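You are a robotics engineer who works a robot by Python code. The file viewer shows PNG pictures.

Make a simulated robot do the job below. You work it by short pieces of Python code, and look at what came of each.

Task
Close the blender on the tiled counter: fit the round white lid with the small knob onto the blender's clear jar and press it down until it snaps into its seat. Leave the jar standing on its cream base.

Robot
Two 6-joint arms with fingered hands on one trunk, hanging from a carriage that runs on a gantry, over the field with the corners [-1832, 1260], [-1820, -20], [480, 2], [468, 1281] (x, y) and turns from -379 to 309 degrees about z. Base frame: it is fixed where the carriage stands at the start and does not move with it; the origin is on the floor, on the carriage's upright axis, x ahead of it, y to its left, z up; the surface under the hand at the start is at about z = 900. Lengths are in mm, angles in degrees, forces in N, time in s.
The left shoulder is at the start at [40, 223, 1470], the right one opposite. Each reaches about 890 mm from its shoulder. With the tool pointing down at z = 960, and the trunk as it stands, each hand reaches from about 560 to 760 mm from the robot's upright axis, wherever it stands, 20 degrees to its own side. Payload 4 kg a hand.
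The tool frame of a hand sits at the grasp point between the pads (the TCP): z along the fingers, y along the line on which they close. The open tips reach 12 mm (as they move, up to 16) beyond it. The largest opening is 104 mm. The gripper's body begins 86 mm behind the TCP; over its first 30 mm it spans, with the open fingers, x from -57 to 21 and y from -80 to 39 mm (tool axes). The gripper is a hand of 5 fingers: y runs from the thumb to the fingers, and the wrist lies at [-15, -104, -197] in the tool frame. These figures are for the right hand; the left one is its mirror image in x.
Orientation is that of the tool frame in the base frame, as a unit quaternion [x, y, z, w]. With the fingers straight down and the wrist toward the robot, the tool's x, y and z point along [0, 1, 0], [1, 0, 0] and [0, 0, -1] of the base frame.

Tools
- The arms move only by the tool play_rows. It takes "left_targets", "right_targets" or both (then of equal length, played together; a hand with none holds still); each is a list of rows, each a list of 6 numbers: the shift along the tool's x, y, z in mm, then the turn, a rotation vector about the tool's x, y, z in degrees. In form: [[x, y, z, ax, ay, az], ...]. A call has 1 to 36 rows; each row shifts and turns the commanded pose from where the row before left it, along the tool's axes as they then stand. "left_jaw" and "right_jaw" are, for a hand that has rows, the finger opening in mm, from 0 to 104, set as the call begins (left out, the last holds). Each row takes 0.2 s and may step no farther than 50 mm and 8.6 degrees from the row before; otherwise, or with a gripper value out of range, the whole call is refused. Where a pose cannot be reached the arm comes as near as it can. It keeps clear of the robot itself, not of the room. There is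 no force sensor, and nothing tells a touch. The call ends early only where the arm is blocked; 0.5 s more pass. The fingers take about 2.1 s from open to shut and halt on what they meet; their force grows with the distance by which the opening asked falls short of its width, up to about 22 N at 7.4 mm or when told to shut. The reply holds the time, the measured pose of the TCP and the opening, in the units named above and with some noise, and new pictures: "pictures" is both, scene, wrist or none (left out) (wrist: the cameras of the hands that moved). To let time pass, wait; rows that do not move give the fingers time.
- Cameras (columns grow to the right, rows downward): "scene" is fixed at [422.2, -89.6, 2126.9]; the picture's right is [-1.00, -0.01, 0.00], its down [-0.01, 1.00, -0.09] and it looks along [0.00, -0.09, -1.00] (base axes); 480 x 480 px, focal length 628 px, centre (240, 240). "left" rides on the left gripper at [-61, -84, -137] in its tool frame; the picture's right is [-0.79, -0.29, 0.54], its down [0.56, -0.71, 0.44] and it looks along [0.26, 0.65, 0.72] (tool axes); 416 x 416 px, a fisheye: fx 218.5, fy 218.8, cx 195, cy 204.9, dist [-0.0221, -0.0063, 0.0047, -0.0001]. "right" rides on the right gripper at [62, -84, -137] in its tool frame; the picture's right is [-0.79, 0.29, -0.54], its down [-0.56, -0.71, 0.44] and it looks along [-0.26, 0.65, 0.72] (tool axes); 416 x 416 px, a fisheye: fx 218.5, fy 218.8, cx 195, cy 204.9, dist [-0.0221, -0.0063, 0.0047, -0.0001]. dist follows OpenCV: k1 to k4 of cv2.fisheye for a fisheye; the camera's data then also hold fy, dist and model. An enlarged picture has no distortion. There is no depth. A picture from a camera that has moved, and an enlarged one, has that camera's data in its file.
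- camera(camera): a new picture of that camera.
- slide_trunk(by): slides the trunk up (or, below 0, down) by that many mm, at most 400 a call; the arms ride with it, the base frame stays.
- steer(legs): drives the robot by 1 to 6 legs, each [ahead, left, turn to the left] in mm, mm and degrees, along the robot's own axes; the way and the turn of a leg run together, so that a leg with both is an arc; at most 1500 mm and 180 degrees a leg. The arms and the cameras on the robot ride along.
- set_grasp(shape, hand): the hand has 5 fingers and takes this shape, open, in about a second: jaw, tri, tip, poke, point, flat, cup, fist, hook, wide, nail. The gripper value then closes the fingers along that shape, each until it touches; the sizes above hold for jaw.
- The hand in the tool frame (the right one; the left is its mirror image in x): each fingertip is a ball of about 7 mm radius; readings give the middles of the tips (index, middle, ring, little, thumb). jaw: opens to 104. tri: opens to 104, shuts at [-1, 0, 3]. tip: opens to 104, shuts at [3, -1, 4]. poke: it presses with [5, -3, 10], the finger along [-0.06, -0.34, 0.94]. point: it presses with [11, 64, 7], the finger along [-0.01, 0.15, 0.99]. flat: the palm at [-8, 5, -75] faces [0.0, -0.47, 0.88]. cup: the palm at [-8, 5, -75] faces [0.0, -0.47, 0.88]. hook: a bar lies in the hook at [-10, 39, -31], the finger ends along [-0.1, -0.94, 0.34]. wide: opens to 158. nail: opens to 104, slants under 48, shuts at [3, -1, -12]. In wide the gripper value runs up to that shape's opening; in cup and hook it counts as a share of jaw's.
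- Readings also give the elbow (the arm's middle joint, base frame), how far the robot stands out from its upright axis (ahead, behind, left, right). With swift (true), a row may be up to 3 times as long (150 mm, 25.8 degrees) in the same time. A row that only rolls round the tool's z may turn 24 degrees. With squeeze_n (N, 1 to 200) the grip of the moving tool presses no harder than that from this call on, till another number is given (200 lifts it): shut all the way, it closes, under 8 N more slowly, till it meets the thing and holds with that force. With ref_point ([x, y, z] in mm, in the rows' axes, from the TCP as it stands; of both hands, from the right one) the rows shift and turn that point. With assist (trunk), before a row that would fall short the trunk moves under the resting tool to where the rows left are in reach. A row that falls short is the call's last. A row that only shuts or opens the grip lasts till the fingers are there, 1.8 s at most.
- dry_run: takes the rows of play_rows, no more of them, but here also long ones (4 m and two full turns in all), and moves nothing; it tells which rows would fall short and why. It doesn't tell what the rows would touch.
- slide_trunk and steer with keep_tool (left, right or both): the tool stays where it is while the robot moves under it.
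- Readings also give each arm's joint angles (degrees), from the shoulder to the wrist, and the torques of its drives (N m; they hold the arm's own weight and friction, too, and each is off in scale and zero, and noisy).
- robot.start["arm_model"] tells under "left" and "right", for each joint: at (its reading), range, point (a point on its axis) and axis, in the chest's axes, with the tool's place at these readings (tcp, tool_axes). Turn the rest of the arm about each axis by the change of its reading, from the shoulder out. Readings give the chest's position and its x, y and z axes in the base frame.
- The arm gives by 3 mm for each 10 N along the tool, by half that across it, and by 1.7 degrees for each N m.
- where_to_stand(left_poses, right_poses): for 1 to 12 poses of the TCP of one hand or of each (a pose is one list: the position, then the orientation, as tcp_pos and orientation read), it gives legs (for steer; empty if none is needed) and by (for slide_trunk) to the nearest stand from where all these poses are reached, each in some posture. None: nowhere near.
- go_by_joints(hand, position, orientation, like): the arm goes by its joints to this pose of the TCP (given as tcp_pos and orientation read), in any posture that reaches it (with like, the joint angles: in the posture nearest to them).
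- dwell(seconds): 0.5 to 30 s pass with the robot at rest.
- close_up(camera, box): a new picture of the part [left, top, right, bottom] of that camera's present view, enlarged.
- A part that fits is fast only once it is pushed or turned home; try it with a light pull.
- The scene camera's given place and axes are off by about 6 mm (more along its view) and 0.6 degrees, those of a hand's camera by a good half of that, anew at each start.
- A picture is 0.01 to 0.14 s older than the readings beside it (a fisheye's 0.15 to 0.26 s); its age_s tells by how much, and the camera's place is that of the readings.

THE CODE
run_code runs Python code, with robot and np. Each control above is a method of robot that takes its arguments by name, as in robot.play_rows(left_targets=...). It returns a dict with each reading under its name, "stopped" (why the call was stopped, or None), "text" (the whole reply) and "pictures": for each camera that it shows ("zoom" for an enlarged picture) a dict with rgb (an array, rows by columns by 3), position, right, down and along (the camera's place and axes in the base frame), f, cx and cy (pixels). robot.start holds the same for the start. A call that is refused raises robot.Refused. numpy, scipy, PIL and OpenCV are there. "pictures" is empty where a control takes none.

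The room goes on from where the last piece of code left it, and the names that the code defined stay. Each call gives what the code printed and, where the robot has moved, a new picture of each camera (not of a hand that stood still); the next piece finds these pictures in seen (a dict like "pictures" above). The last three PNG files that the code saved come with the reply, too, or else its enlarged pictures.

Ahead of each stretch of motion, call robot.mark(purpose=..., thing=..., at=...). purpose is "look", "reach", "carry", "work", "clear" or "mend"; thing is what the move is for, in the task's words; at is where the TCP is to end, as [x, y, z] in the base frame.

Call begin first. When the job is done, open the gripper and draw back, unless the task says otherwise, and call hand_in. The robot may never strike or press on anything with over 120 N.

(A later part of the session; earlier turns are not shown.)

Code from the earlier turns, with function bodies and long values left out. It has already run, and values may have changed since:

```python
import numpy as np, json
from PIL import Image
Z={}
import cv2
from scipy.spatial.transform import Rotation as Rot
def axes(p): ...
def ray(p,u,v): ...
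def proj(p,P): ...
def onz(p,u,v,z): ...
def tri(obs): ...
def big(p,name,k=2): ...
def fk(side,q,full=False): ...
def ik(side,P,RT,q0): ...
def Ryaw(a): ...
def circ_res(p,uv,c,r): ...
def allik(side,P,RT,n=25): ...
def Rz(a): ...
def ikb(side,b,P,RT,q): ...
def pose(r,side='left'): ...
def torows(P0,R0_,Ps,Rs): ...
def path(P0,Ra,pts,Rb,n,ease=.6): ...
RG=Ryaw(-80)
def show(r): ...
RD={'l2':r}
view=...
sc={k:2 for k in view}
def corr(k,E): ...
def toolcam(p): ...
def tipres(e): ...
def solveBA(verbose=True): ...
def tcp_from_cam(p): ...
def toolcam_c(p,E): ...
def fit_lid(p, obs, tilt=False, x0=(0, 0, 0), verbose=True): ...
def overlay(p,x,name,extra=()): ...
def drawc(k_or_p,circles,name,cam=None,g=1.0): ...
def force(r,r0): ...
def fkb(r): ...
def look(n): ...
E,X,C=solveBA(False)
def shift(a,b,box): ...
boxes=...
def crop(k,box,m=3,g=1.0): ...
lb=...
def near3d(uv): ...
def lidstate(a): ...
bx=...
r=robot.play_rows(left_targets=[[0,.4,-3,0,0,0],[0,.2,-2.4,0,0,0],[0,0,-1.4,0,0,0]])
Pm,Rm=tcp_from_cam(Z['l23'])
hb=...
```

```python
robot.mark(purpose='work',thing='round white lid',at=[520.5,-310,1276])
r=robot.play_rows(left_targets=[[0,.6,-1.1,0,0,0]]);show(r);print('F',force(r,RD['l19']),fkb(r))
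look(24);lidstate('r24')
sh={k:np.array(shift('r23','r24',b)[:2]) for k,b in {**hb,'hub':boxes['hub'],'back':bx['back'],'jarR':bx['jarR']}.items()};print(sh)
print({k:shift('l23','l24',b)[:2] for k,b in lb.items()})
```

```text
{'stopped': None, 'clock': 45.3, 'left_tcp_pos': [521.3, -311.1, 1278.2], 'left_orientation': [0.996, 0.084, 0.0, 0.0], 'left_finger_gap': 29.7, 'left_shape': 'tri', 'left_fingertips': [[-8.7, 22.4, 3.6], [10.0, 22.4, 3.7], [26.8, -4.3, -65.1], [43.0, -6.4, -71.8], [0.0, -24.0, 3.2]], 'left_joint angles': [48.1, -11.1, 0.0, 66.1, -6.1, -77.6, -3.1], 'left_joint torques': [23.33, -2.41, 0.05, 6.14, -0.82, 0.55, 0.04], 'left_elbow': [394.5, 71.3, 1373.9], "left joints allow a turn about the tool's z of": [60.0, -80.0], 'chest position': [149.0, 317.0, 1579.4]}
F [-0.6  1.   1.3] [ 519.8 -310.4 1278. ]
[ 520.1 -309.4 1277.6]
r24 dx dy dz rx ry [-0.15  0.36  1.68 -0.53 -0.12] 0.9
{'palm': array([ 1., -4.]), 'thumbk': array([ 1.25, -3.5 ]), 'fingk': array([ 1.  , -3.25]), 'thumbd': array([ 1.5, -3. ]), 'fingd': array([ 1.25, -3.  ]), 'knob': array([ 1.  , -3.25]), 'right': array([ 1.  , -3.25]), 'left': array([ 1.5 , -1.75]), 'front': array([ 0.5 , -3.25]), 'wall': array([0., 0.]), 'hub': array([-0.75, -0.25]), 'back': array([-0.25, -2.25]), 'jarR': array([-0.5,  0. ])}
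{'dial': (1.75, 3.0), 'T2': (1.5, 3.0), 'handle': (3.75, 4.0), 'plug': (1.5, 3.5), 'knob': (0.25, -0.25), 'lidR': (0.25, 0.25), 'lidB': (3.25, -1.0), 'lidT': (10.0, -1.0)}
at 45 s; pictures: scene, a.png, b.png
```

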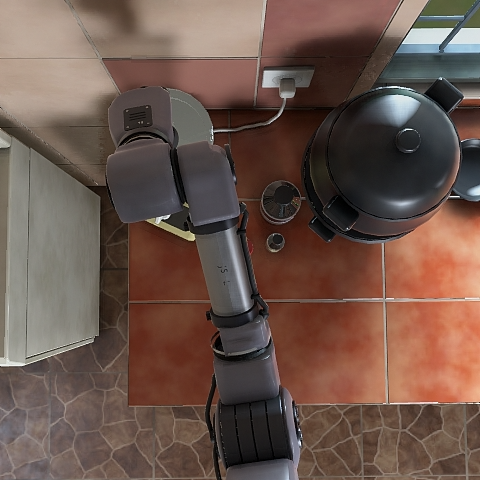

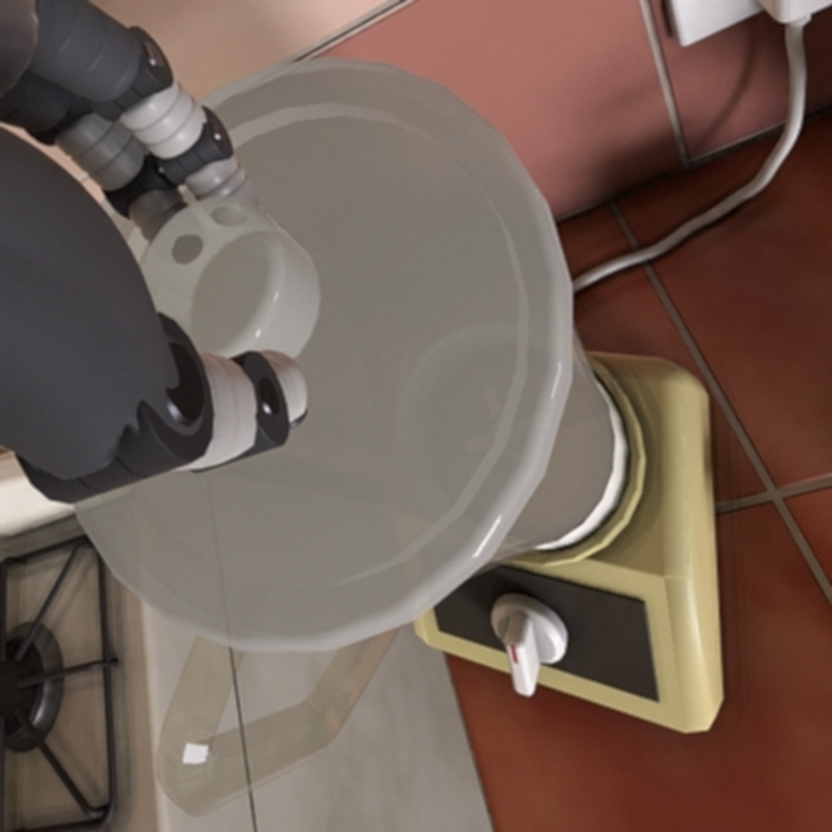

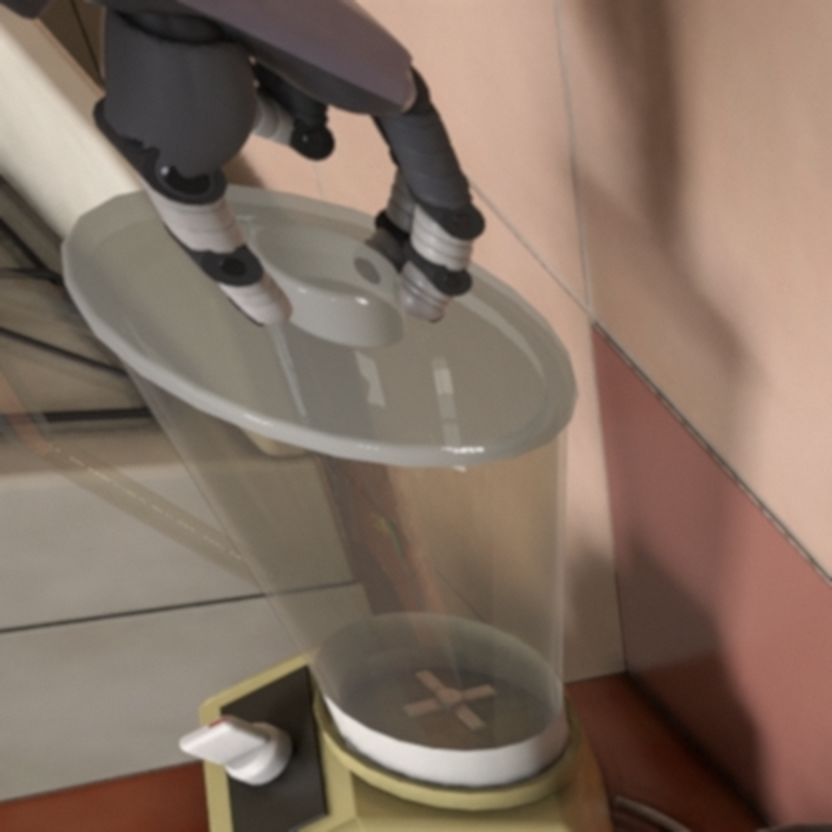

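```python
robot.mark(purpose='mend',thing='round white lid',at=[520.7,-310.5,1273.5])
rows=[[0,0,3.5,0,0,0],[0,-.6,5,0,0,0],[0,-1.7,6.5,0,0,0],[-.1,-2.1,6.5,0,0,0],[-.2,-2.2,6,0,0,0],[-.2,-1.8,4.5,0,0,0],[-.1,-1.2,3,0,0,0]]
tot=np.sum(rows,0);print(tot)
r=robot.play_rows(left_targets=rows);show(r);print('F',force(r,RD['l19']),fkb(r))
look(25);lidstate('r25')
print({k:shift('r15','r25',b) for k,b in bx.items()})
```

```text
[-0.6 -9.6 35.   0.   0.   0. ]
{'stopped': None, 'clock': 46.9, 'left_tcp_pos': [520.9, -310.3, 1272.7], 'left_orientation': [0.996, 0.085, 0.001, 0.008], 'left_finger_gap': 34.3, 'left_shape': 'tri', 'left_fingertips': [[-8.7, 22.4, 3.6], [10.0, 22.4, 3.7], [26.8, -4.3, -65.1], [43.0, -6.4, -71.8], [0.9, -25.3, 2.0]], 'left_joint angles': [46.4, -11.3, 0.0, 67.7, -6.3, -76.7, -3.2], 'left_joint torques': [-9.05, 0.55, 0.0, -9.12, 0.44, -2.0, -0.35], 'left_elbow': [393.4, 73.6, 1367.3], "left joints allow a turn about the tool's z of": [60.0, -80.0], 'chest position': [150.9, 314.7, 1580.1]}
F [  4.5  -9.9 -44.9] [ 520.4 -310.6 1274.2]
[ 519.4 -309.7 1273.8]
r25 dx dy dz rx ry [-0.22  0.63  0.2  -0.43 -0.56] 1.1
{'jarR': (-6.75, 3.25, 1.0), 'jarL': (-9.0, 4.75, 0.97), 'handle': (-13.5, 4.25, 0.99), 'hl': (-9.5, 0.0, 0.99), 'collar': (-5.5, 5.25, 1.0), 'dial': (-6.25, 5.0, 1.0), 'wall': (-4.25, 3.75, 0.99), 'stove': (-5.75, 4.25, 0.99), 'front': (-5.0, 5.5, 0.96), 'left': (-8.0, 5.0, 0.97), 'right': (-5.5, 4.0, 1.0), 'knob': (-6.75, 5.5, 0.99), 'back': (-4.5, 4.75, 0.99)}
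at 47 s; pictures: scene, left, a.png, b.png
```

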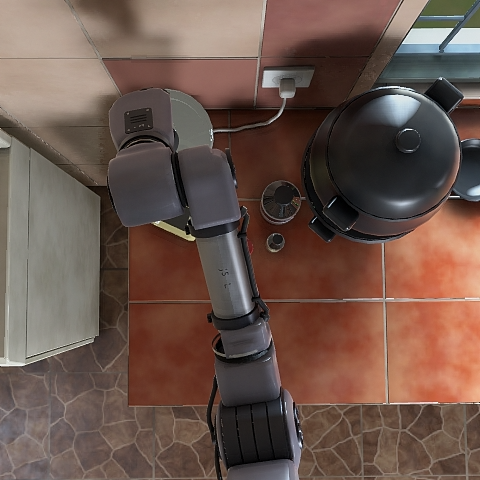

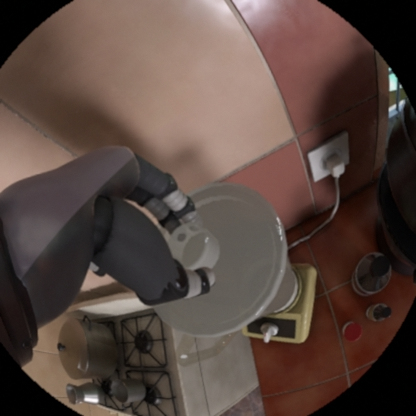

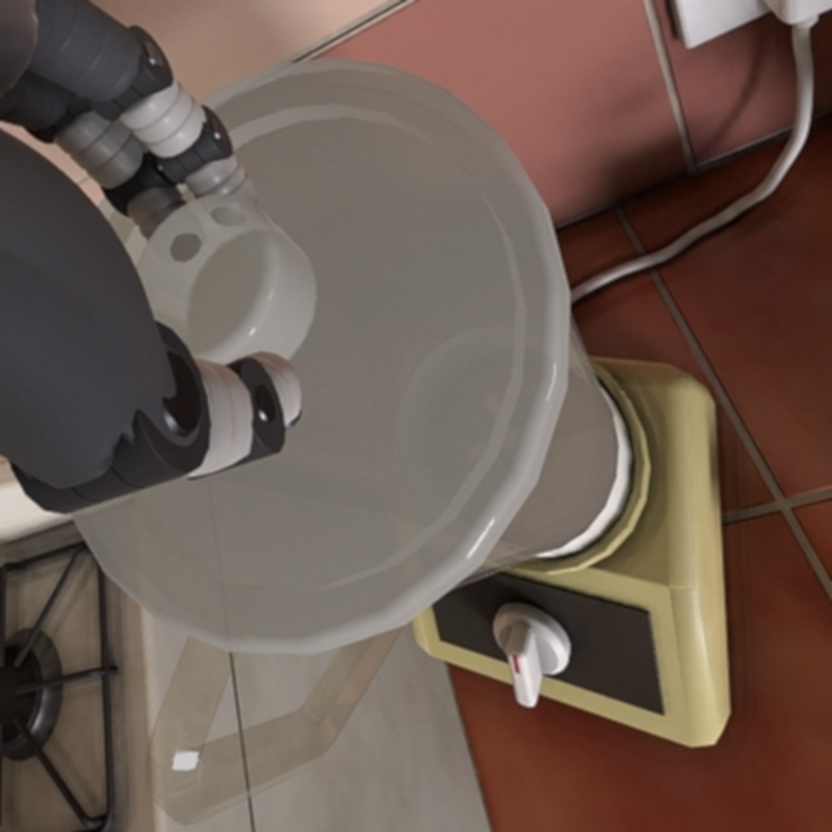

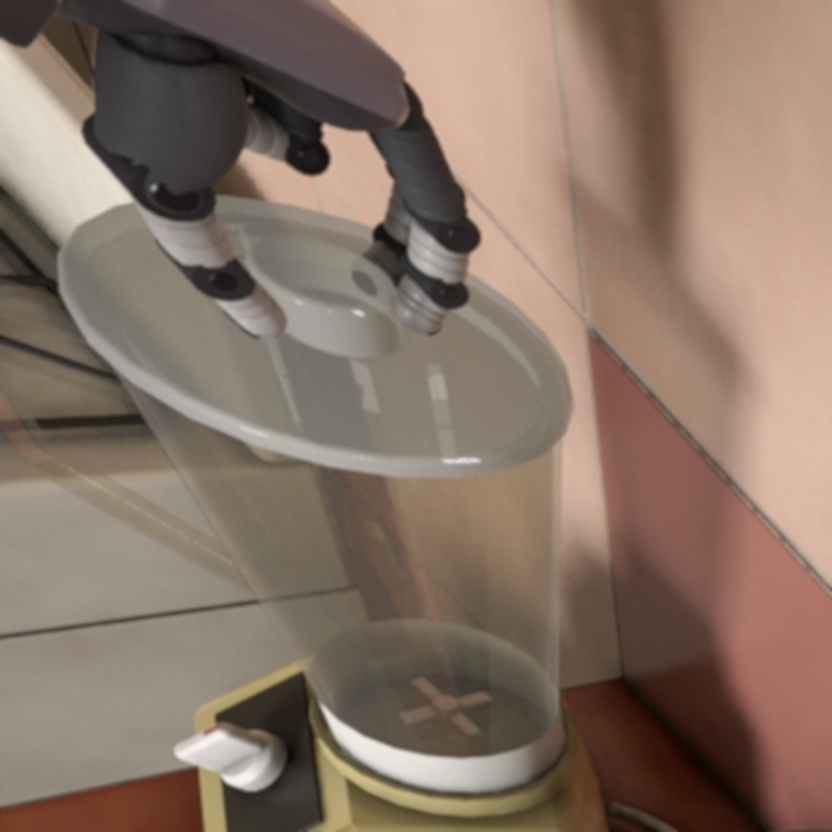

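```python
robot.mark(purpose='work',thing='round white lid',at=[520.7,-310.5,1275.5])
rows=[[.2,2.4,-6,0,0,0],[.3,3.1,-8.5,0,0,0],[.1,2.6,-8,0,0,0],[0,1.4,-6.5,0,0,0],[0,.4,-3.5,0,0,0],[0,.2,-2,0,0,0]]
print(np.sum(rows,0))
r=robot.play_rows(left_targets=rows);show(r);print('F',force(r,RD['l19']),fkb(r))
look(26);lidstate('r26')
print({k:shift('r15','r26',b) for k,b in bx.items()})
a='r26';sh={k:np.array(shift('r20',a,b)[:2]) for k,b in hb.items()}
print(a,'lid-wall',sh['knob']-sh['wall'],{k:(sh[k]-sh['knob']).tolist() for k in('palm','thumbk','fingk','thumbd','fingd')})
print({k:shift('l20','l26',b)[:2] for k,b in lb.items()})
```

```text
[  0.6  10.1 -34.5   0.    0.    0. ]
{'stopped': None, 'clock': 48.4, 'left_tcp_pos': [520.0, -310.6, 1278.8], 'left_orientation': [0.996, 0.084, 0.001, 0.0], 'left_finger_gap': 31.6, 'left_shape': 'tri', 'left_fingertips': [[-8.7, 22.4, 3.6], [10.0, 22.4, 3.7], [26.8, -4.3, -65.1], [43.0, -6.4, -71.8], [1.4, -24.2, 2.6]], 'left_joint angles': [48.3, -11.0, 0.0, 65.8, -6.0, -77.5, -3.0], 'left_joint torques': [23.55, -2.41, -0.1, 5.66, -0.8, 0.71, 0.05], 'left_elbow': [394.6, 69.0, 1376.0], "left joints allow a turn about the tool's z of": [60.0, -80.0], 'chest position': [149.5, 316.9, 1579.7]}
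F [-0.2 -0.3  0.3] [ 521.1 -311.2 1278.6]
[ 518.9 -310.4 1279.8]
r26 dx dy dz rx ry [ 0.01 -0.16  1.64  0.06  0.47] 0.9
{'jarR': (-1.5, -2.0, 1.0), 'jarL': (-2.25, -1.25, 0.98), 'handle': (-5.0, -1.25, 1.0), 'hl': (-3.25, -4.0, 0.99), 'collar': (0.0, -0.75, 1.0), 'dial': (-0.5, -1.25, 1.0), 'wall': (0.0, -1.5, 0.99), 'stove': (-6.5, -0.5, 1.0), 'front': (-1.75, -5.5, 0.97), 'left': (-1.25, -5.0, 0.99), 'right': (0.0, -5.0, 1.0), 'knob': (-0.5, -6.0, 0.99), 'back': (-3.0, -5.0, 1.0)}
r26 lid-wall [-0.5 -5.5] {'palm': [-0.5, -2.0], 'thumbk': [0.0, -2.5], 'fingk': [0.0, 0.25], 'thumbd': [-0.5, -2.25], 'fingd': [0.0, 0.5]}
{'dial': (1.25, -2.25), 'T2': (-2.0, -3.0), 'handle': (9.0, 1.75), 'plug': (-2.5, 0.5), 'knob': (0.0, -1.5), 'lidR': (-1.5, -3.75), 'lidB': (3.25, -4.25), 'lidT': (4.75, -0.75)}
at 48 s; pictures: scene, left, a.png, b.png
```

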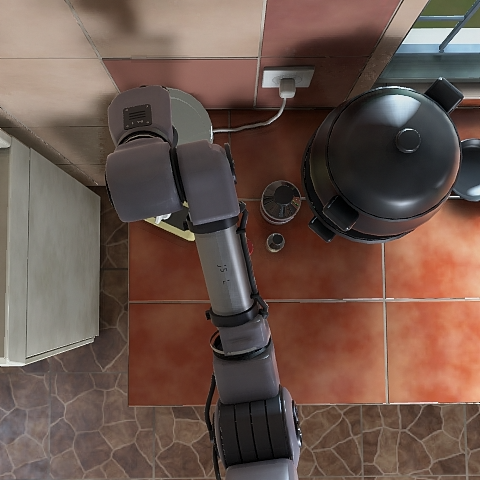

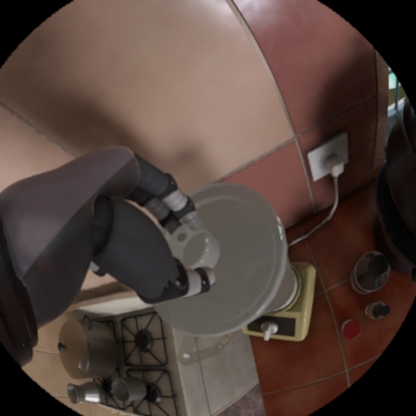

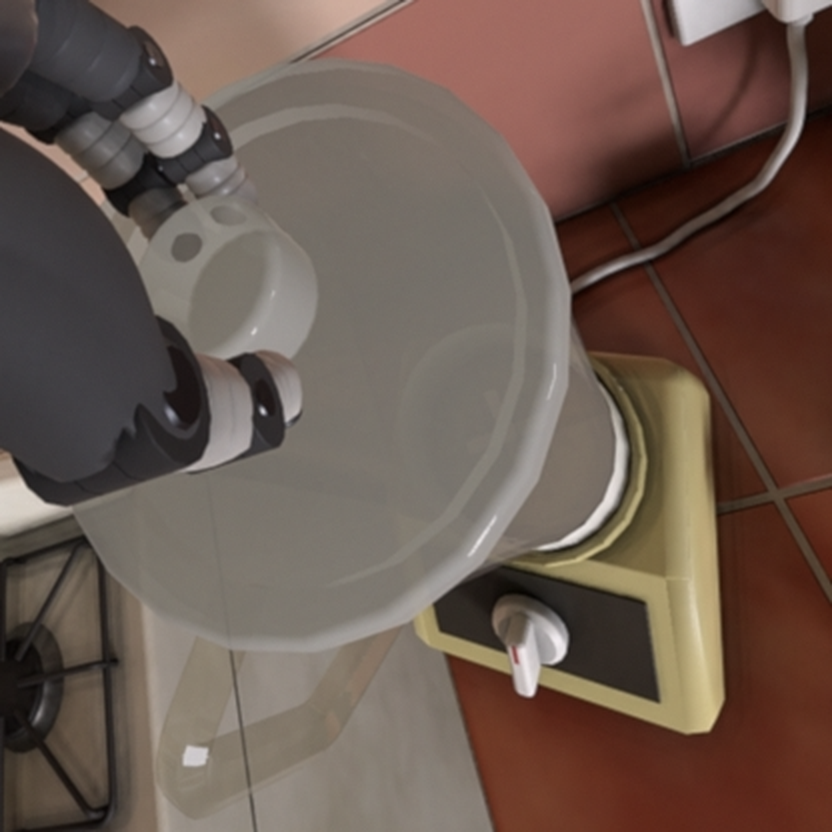

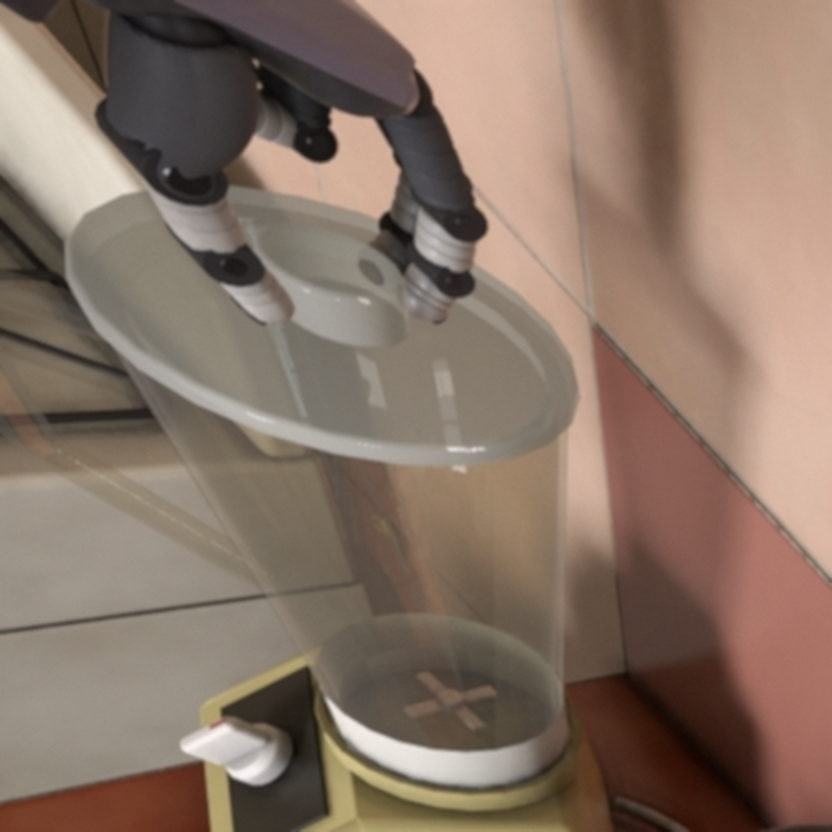

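```python
r=robot.dwell(seconds=0.5);show(r);print('F',force(r,RD['l19']),fkb(r))
look(27);lidstate('r27')
print({k:shift('r15','r27',b) for k,b in bx.items()})
print(Z['r27']['age_s'],[ (n,Z['r%d'%n]['age_s']) for n in (18,19,23,24,26)])
Z['r27b']=robot.close_up(camera='right',box=[30,105,62,137])['pictures']['zoom'];big(Z['r27b'],'c.png')
```

```text
{'stopped': None, 'clock': 48.9, 'left_tcp_pos': [519.9, -310.6, 1278.7], 'left_orientation': [0.996, 0.084, 0.001, 0.0], 'left_finger_gap': 31.6, 'left_shape': 'tri', 'left_fingertips': [[-8.7, 22.4, 3.6], [10.0, 22.4, 3.7], [26.8, -4.3, -65.1], [43.0, -6.4, -71.8], [1.4, -24.2, 2.6]], 'left_joint angles': [48.3, -11.0, 0.0, 65.7, -6.0, -77.4, -3.0], 'left_joint torques': [23.12, -2.27, 0.04, 6.05, -0.76, 0.74, 0.07], 'left_elbow': [394.6, 69.0, 1376.0], 'chest position': [149.4, 317.0, 1579.8]}
F [-0.3 -0.3  0.6] [ 520.9 -311.3 1278.2]
[ 518.8 -310.3 1279.7]
r27 dx dy dz rx ry [ 0.01 -0.44  3.87  0.2   0.11] 1.7
{'jarR': (-0.5, -2.0, 1.0), 'jarL': (-1.25, -1.5, 0.99), 'handle': (-3.25, -1.75, 1.0), 'hl': (-2.0, -4.0, 1.0), 'collar': (0.5, -1.25, 1.0), 'dial': (0.5, -1.5, 1.0), 'wall': (1.0, -1.75, 0.99), 'stove': (-2.0, -1.25, 1.0), 'front': (-1.5, -9.5, 0.92), 'left': (-2.25, -12.25, 0.95), 'right': (1.5, -9.25, 0.99), 'knob': (1.0, -11.5, 0.99), 'back': (-5.0, -12.5, 0.99)}
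0.178 [(18, 0.184), (19, 0.204), (23, 0.204), (24, 0.189), (26, 0.2)]
at 49 s; pictures: scene, a.png, b.png, c.png
```

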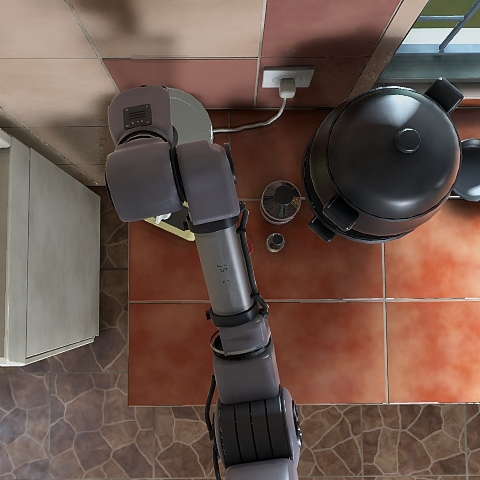

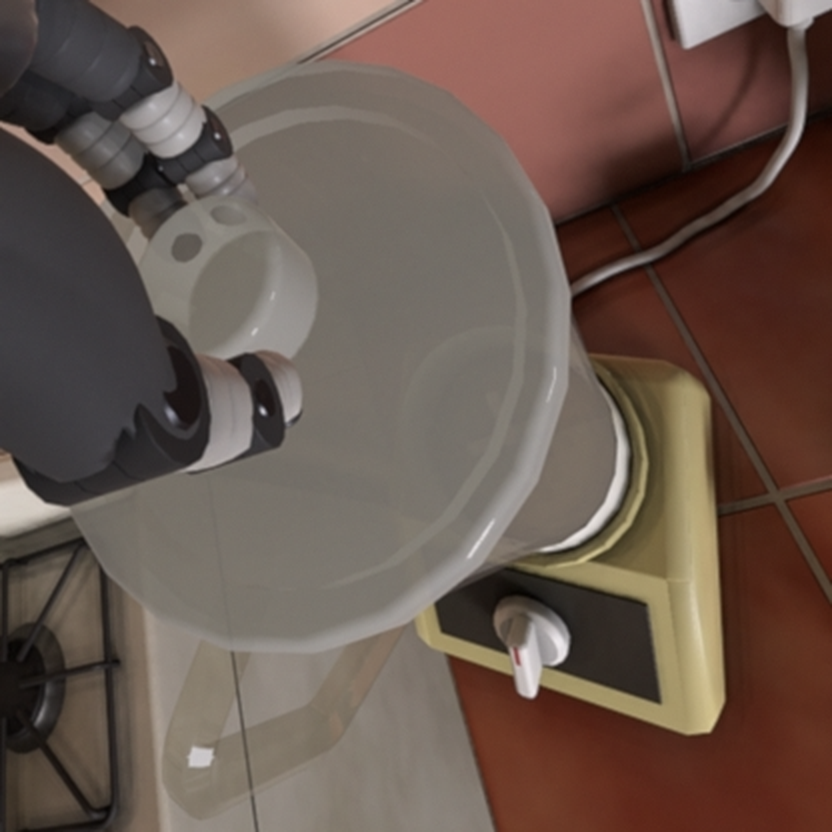

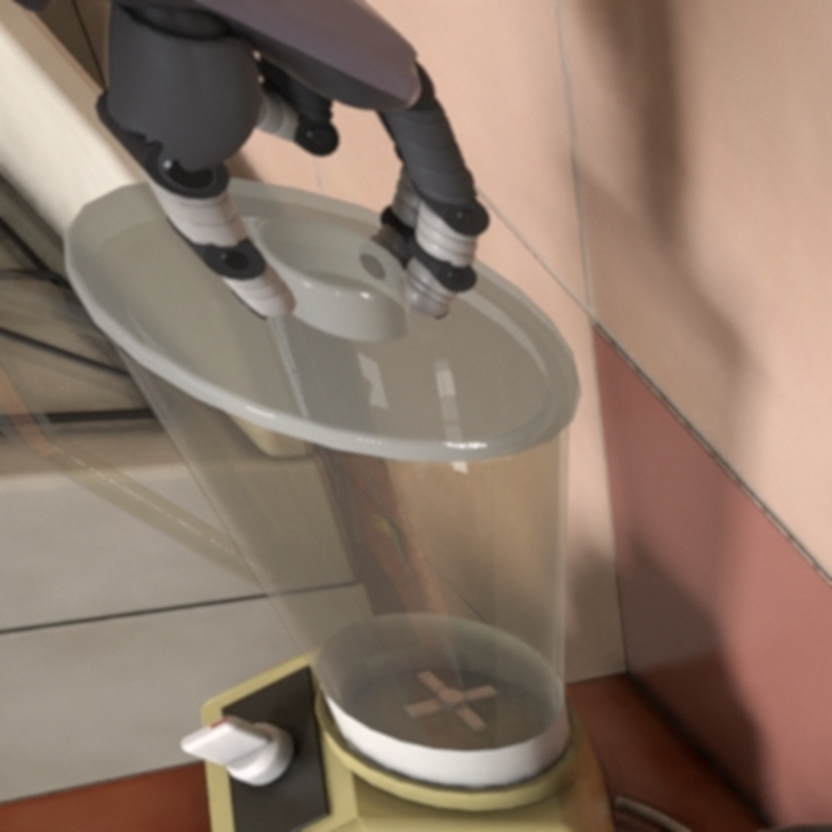

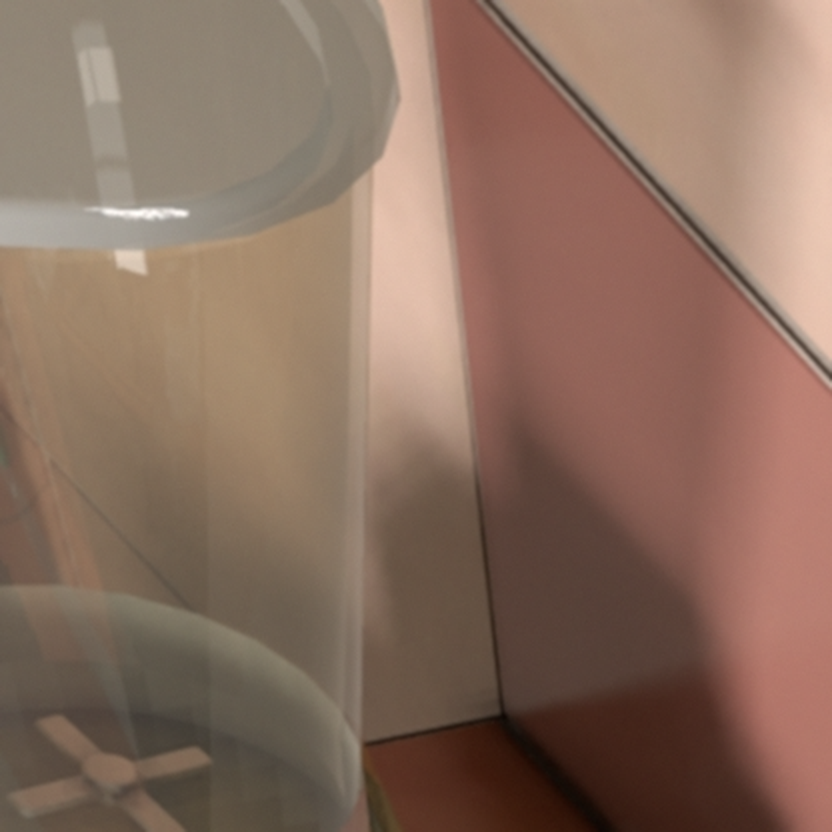

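```python
Z0=[0,0,0,0,0,0]
robot.mark(purpose='mend',thing='round white lid',at=[520.5,-310.5,1283])
r=robot.play_rows(left_targets=[[0,0,-2.2,0,0,0],[0,0,-2.2,0,0,0],Z0,Z0]);show(r);print('F',force(r,RD['l19']),fkb(r))
look(28)
def shift(a,b,box,w=10):
    l,t,rr,bb=[v//2 for v in box];A=cv2.cvtColor(Z[a]['rgb'],cv2.COLOR_RGB2GRAY).astype(np.float32);Bm=cv2.cvtColor(Z[b]['rgb'],cv2.COLOR_RGB2GRAY).astype(np.float32)
    w=18;Bp=cv2.copyMakeBorder(Bm,w,w,w,w,cv2.BORDER_REPLICATE)
    m=cv2.matchTemplate(cv2.resize(Bp[t:bb+2*w,l:rr+2*w],None,fx=8,fy=8,interpolation=cv2.INTER_CUBIC),cv2.resize(A[t:bb,l:rr],None,fx=8,fy=8,interpolation=cv2.INTER_CUBIC),cv2.TM_CCOEFF_NORMED)
    _,mx,_,loc=cv2.minMaxLoc(m);return (loc[0]-8*w)/4,(loc[1]-8*w)/4,round(mx,2)
lidstate('r28')
print({k:shift('r15','r28',b) for k,b in bx.items()})
Z['r28b']=robot.close_up(camera='right',box=[22,98,54,130])['pictures']['zoom'];big(Z['r28b'],'c.png')
```

```text
{'stopped': None, 'clock': 49.8, 'left_tcp_pos': [520.6, -310.9, 1282.2], 'left_orientation': [0.996, 0.084, 0.001, 0.001], 'left_finger_gap': 31.6, 'left_shape': 'tri', 'left_fingertips': [[-8.7, 22.4, 3.6], [10.0, 22.4, 3.7], [26.8, -4.3, -65.1], [43.0, -6.4, -71.8], [1.4, -24.2, 2.6]], 'left_joint angles': [48.5, -11.1, 0.0, 66.1, -6.0, -77.9, -3.0], 'left_joint torques': [23.23, -2.22, -0.3, 5.85, -0.84, 0.65, 0.02], 'left_elbow': [396.8, 66.3, 1377.4], "left joints allow a turn about the tool's z of": [60.0, -80.0], 'chest position': [149.4, 316.9, 1579.8]}
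F [-0.1  0.1  0.5] [ 520.2 -311.6 1282.5]
[ 521.  -311.7 1283.7]
r28 dx dy dz rx ry [-0.01 -0.48  7.85 -0.12  1.03] 1.9
{'jarR': (-0.75, -2.0, 1.0), 'jarL': (-1.5, -1.5, 0.99), 'handle': (-3.75, -1.75, 1.0), 'hl': (-2.25, -3.75, 1.0), 'collar': (0.0, -1.5, 1.0), 'dial': (0.0, -1.75, 1.0), 'wall': (1.5, -1.25, 0.96), 'stove': (0.75, -1.75, 1.0), 'front': (-3.75, -20.0, 0.68), 'left': (-5.75, -20.5, 0.9), 'right': (0.75, -19.0, 0.99), 'knob': (-2.0, -22.25, 0.99), 'back': (-12.0, -22.0, 0.99)}
at 50 s; pictures: scene, left, a.png, b.png, c.png
```

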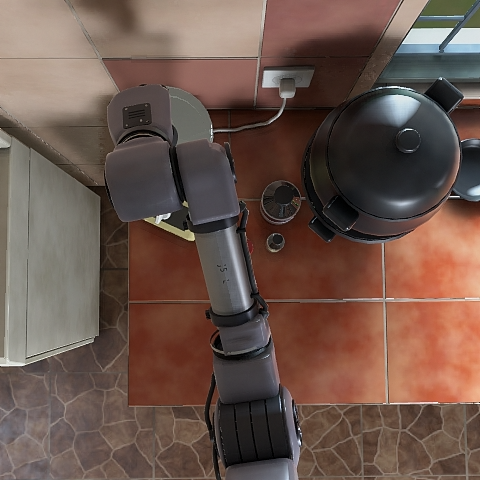

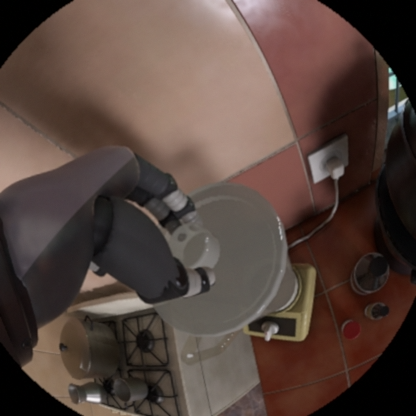

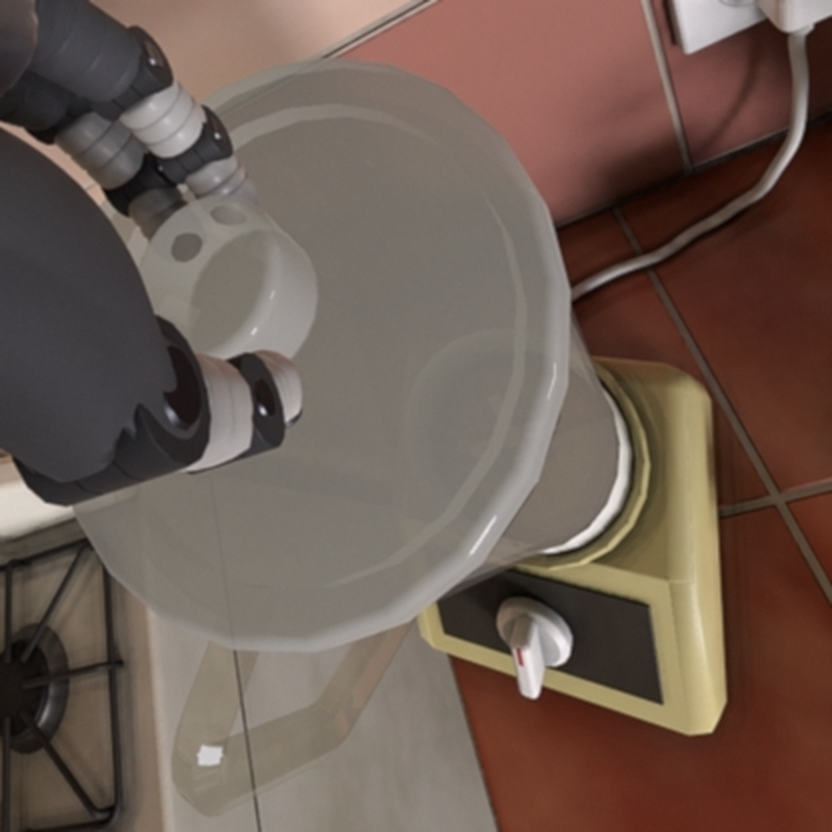

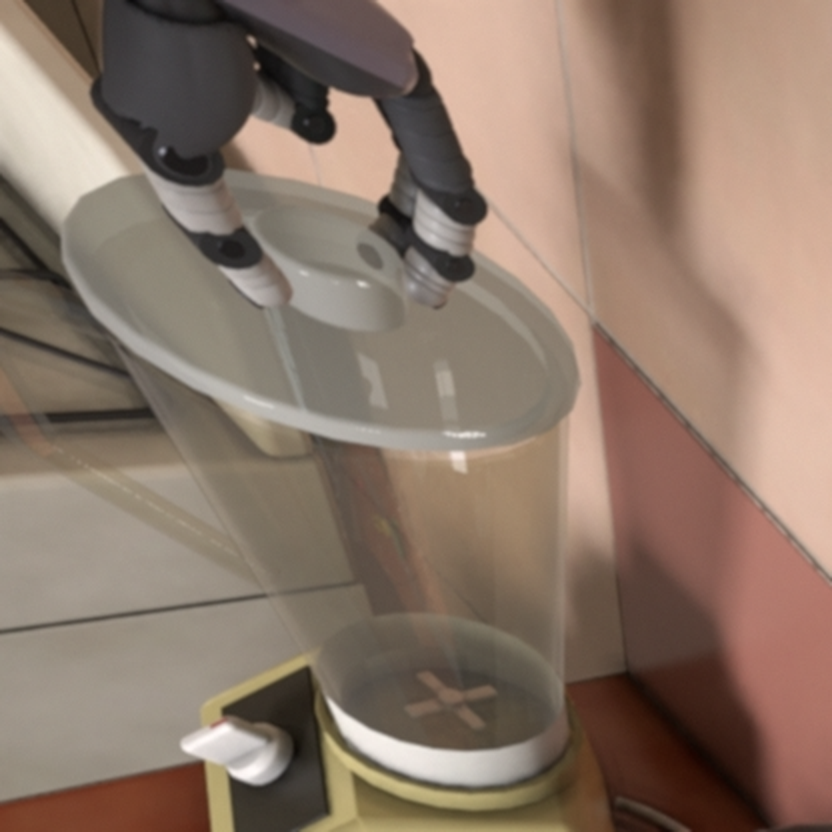

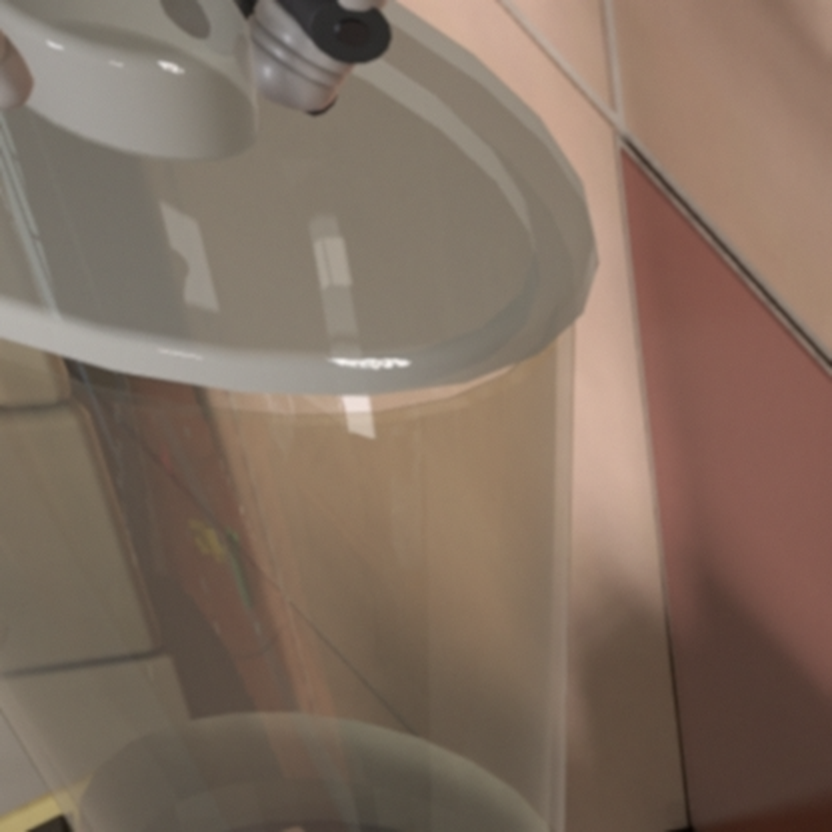

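```python
r14=RD['l14'];q14=np.array(r14['left_joint angles']);P14,R14=fk('left',q14)
for n,dl in((15,[0,-.6,10]),(16,[0,-4.6,20]),(17,[-.75,-11.6,35])):
    rr=RD['l%d'%n];qc,_=ik('left',P14+R14@np.array(dl),R14,q14);dq=qc-np.array(rr['left_joint angles'])
    dt=np.array(rr['left_joint torques'])-np.array(RD['l19']['left_joint torques'])
    print(n,'dq',np.round(dq,2),'dt',np.round(dt,2),'Nm/deg',np.round(dt/np.where(abs(dq)>.05,dq,np.nan),2))
def enh(im,s=25,g=4):
    f=im.astype(np.float32);b=cv2.GaussianBlur(f,(0,0),s);return np.clip(128+(cv2.GaussianBlur(f,(0,0),1.2)-b)*g,0,255).astype(np.uint8)
Z['r28c']=robot.close_up(camera='right',box=[30,108,46,124])['pictures']['zoom']
Z['l28c']=robot.close_up(camera='left',box=[220,240,300,320])['pictures']['zoom']
for k,nm in(('r28b','a.png'),('r28c','b.png'),('l28c','c.png')):
    Image.fromarray(enh(cv2.resize(Z[k]['rgb'],None,fx=2,fy=2,interpolation=cv2.INTER_CUBIC))).save(nm);print(k,Z[k]['f'])
```

```text
15 dq [-0.65  0.16  0.   -0.21  0.1   0.75 -0.12] dt [-9.43  0.67  0.11 -4.11  0.5  -0.58 -0.1 ] Nm/deg [14.57  4.09   nan 19.97  4.78 -0.77  0.83]
16 dq [-1.5   0.16  0.   -0.16  0.04  1.55 -0.18] dt [-19.11   1.86   0.1   -8.24   1.    -1.33  -0.2 ] Nm/deg [12.76 11.61   nan 51.09   nan -0.86  1.09]
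17 dq [-2.57  0.16  0.   -0.59 -0.16  2.54 -0.23] dt [-35.01   3.63  -0.24 -15.86   1.42  -3.07  -0.45] Nm/deg [13.64 22.74   nan 26.94 -9.15 -1.21  1.98]
r28b 1078.7
r28c 1551.8
l28c 854.6
at 50 s; pictures: a.png, b.png, c.png
```

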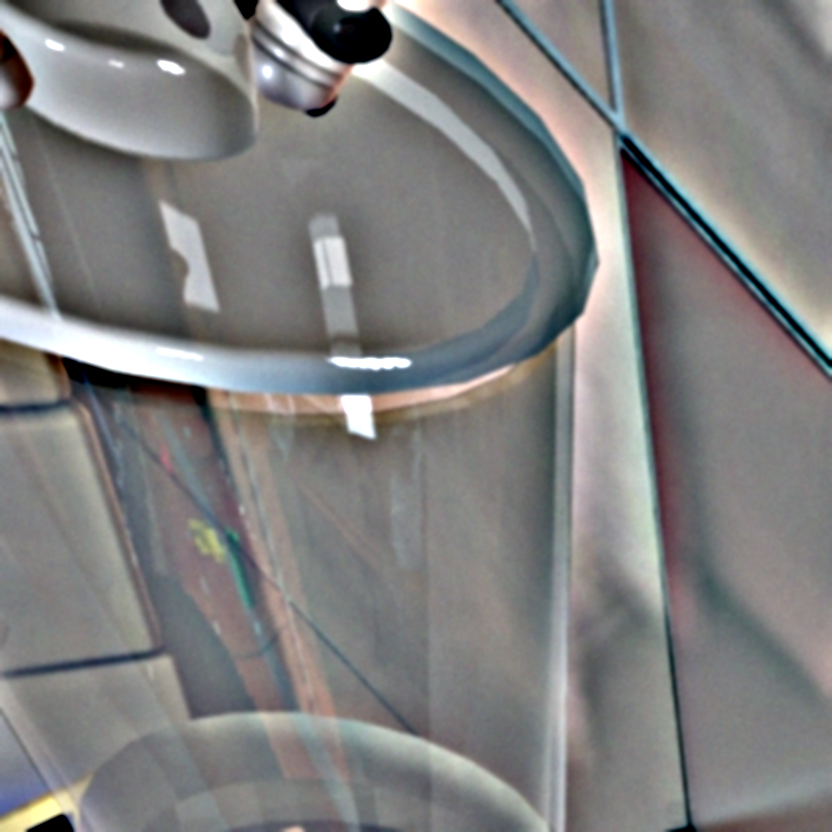

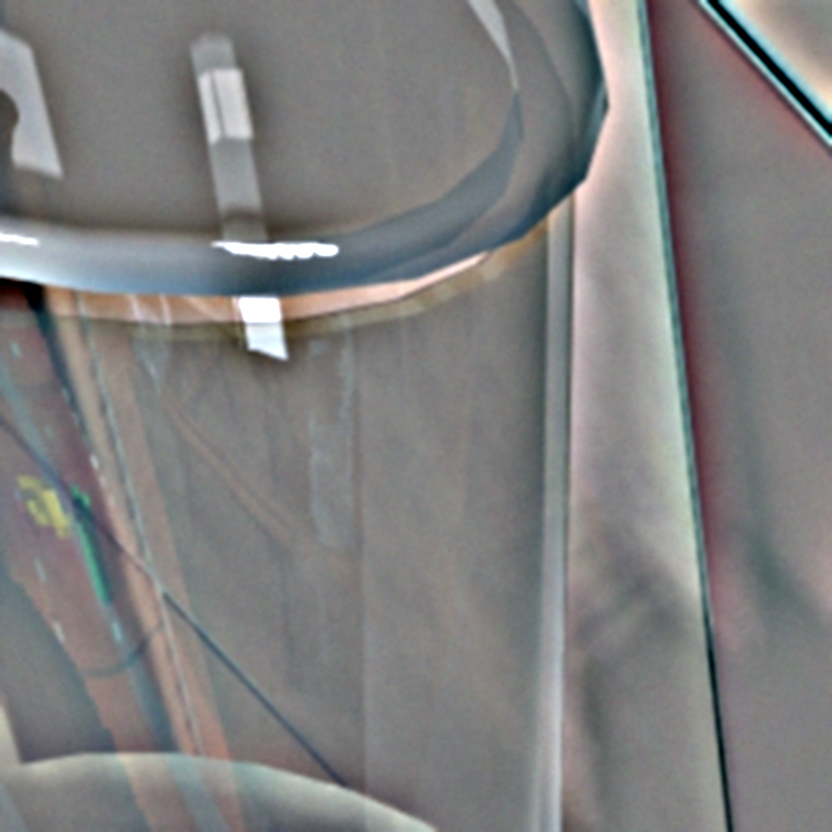

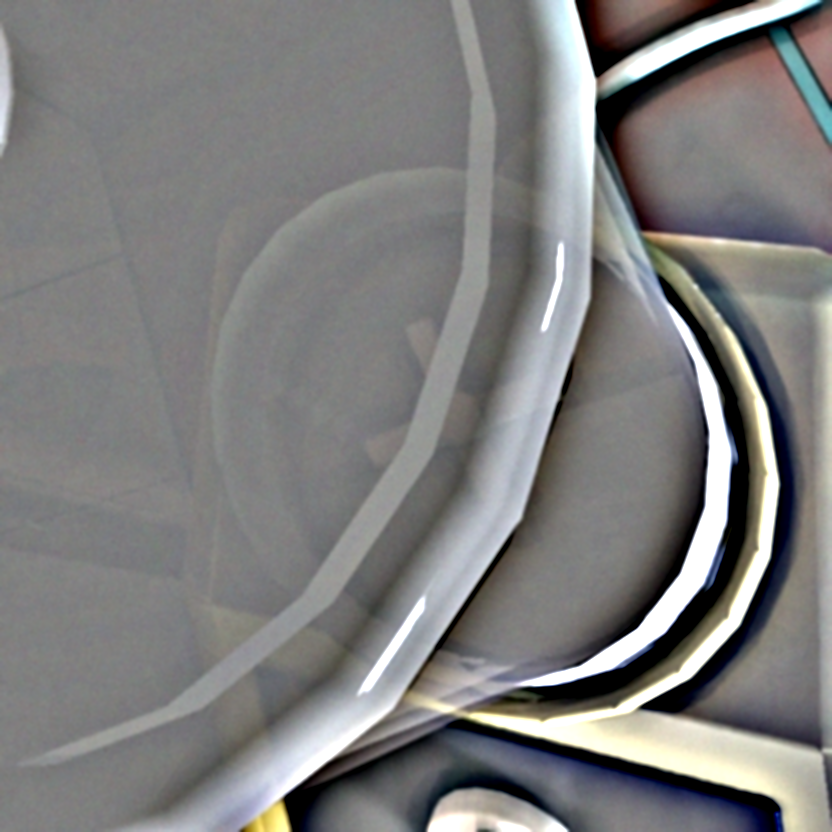

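```python
Z['s28']=robot.close_up(camera='scene',box=[140,70,230,160])['pictures']['zoom']
view['s28']='s';sc['s28']=2
big(Z['s28'],'a.png')
cs=corr('s_jar',E)
for nm,uv in(('L',(136,310)),('R',(655,310)),('T',(400,67))):print('rim',nm,np.round(onz(cs,uv[0]/2,uv[1]/2,1250.4),1))
Image.fromarray(enh(cv2.resize(Z['s_jar']['rgb'],None,fx=2,fy=2,interpolation=cv2.INTER_CUBIC),15,3)).save('b.png')
drawc('s28',[(C['rim'],(0,255,0)),(np.r_[C['rim'][:2],1264,69.3],(255,0,0))],'c.png')
print(C['rim'])
```

```text
rim L [ 587.3 -314.7 1250.4]
rim R [ 456.8 -315.1 1250.4]
rim T [ 521.6 -377.5 1250.4]
[ 522.16168767 -312.1862853  1250.40409528   64.87234926]
at 50 s; pictures: a.png, b.png, c.png
```

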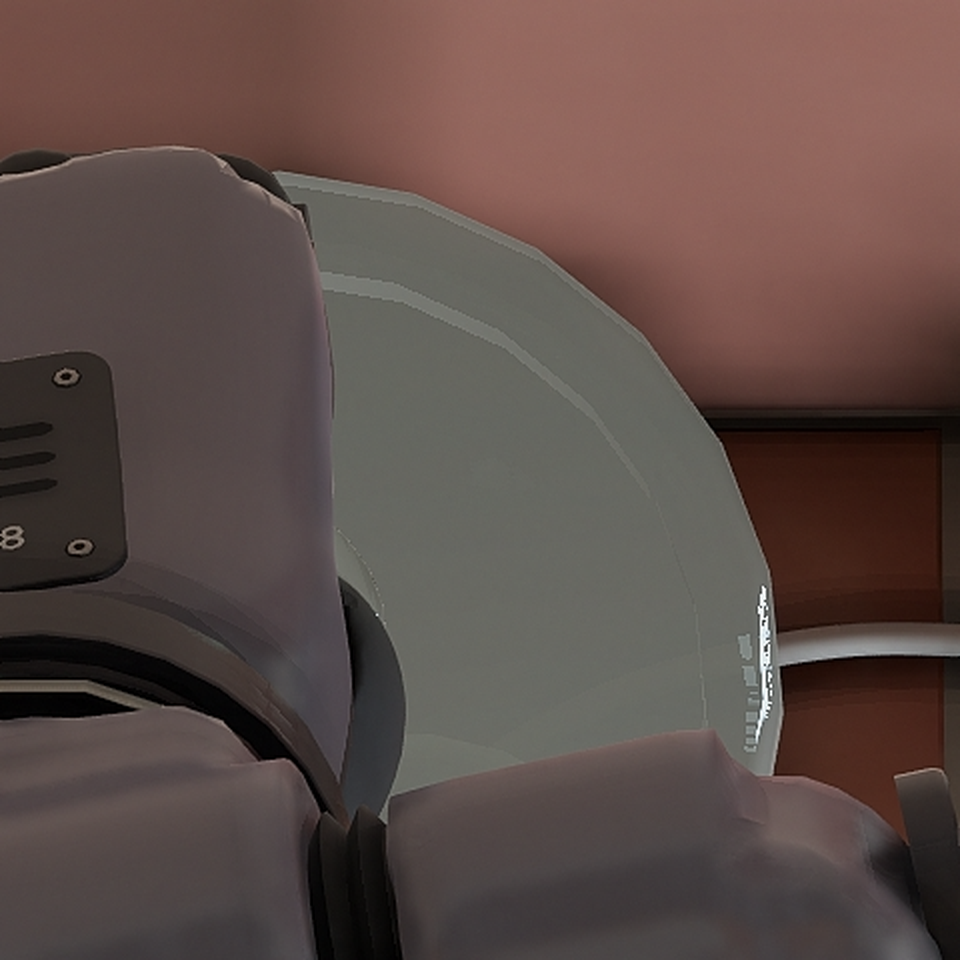

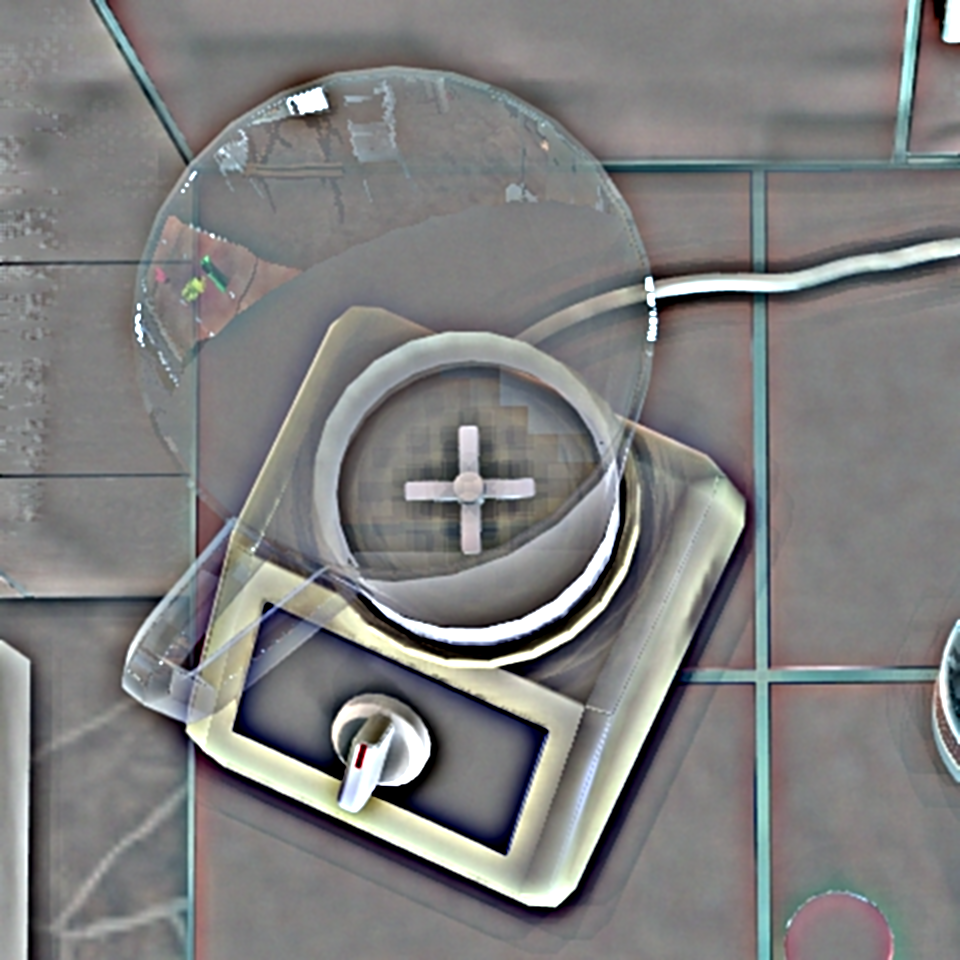

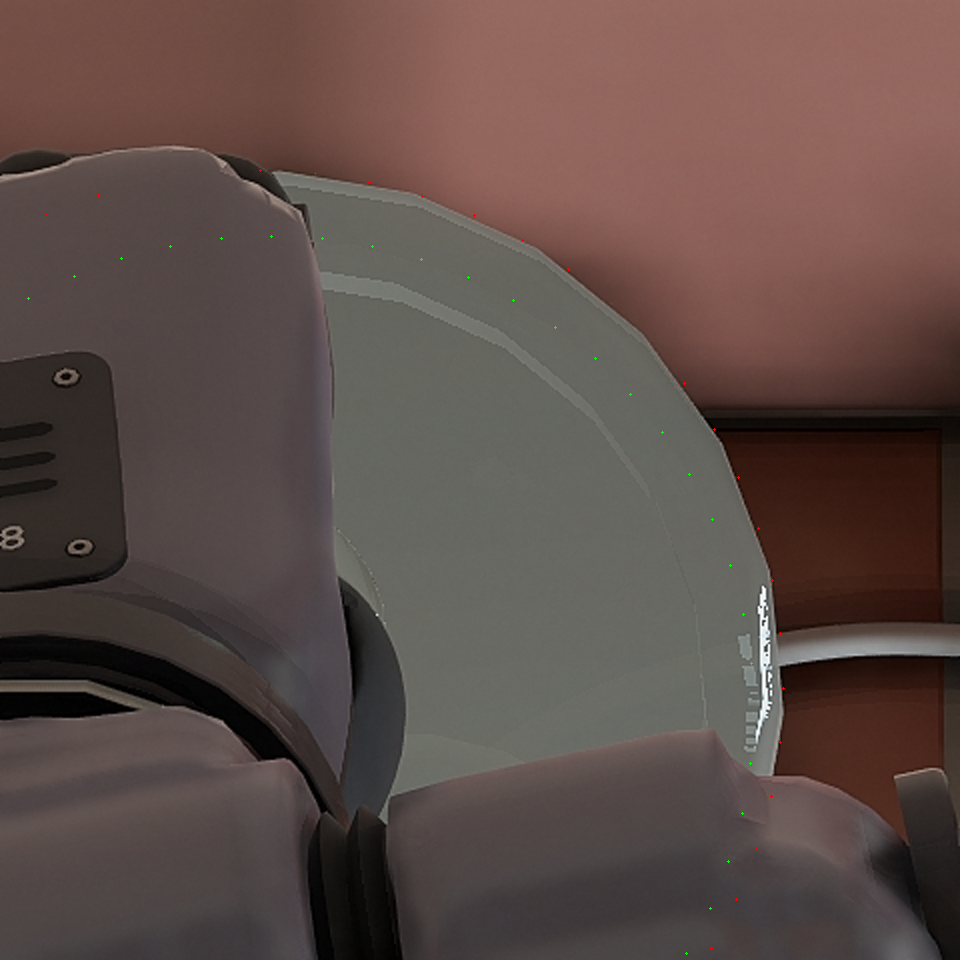

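```python
robot.mark(purpose='mend',thing='round white lid',at=[520.6,-311,1276])
r=robot.play_rows(left_targets=[[0,0,-4,0,0,0],[0,0,-5,0,0,0],Z0,[0,0,3,0,0,0],[0,0,4,0,0,0],[0,0,4,0,0,0],[0,0,3,0,0,0],[0,0,1.5,0,0,0],Z0]);show(r);print('F',force(r,RD['l19']),fkb(r))
look(29);lidstate('r29')
```

```text
{'stopped': None, 'clock': 51.7, 'left_tcp_pos': [520.5, -312.6, 1278.0], 'left_orientation': [0.996, 0.084, -0.001, 0.008], 'left_finger_gap': 32.2, 'left_shape': 'tri', 'left_fingertips': [[-6.8, 21.5, 2.7], [9.5, 21.9, 4.3], [26.8, -4.3, -65.1], [43.0, -6.4, -71.8], [0.8, -25.8, 2.3]], 'left_joint angles': [47.9, -11.0, 0.0, 66.3, -5.8, -76.9, -3.0], 'left_joint torques': [18.03, -1.01, 0.08, 3.68, -0.67, 0.2, -0.1], 'left_elbow': [395.8, 69.4, 1374.8], "left joints allow a turn about the tool's z of": [60.0, -80.0], 'chest position': [149.5, 316.7, 1579.9]}
F [ 1.2 -1.1 -6.6] [ 520.8 -312.5 1278.8]
[ 520.9 -311.5 1279.3]
r29 dx dy dz rx ry [ 0.04 -1.3   4.01 -2.46  3.04] 0.4
at 52 s; pictures: scene, left, a.png, b.png
```

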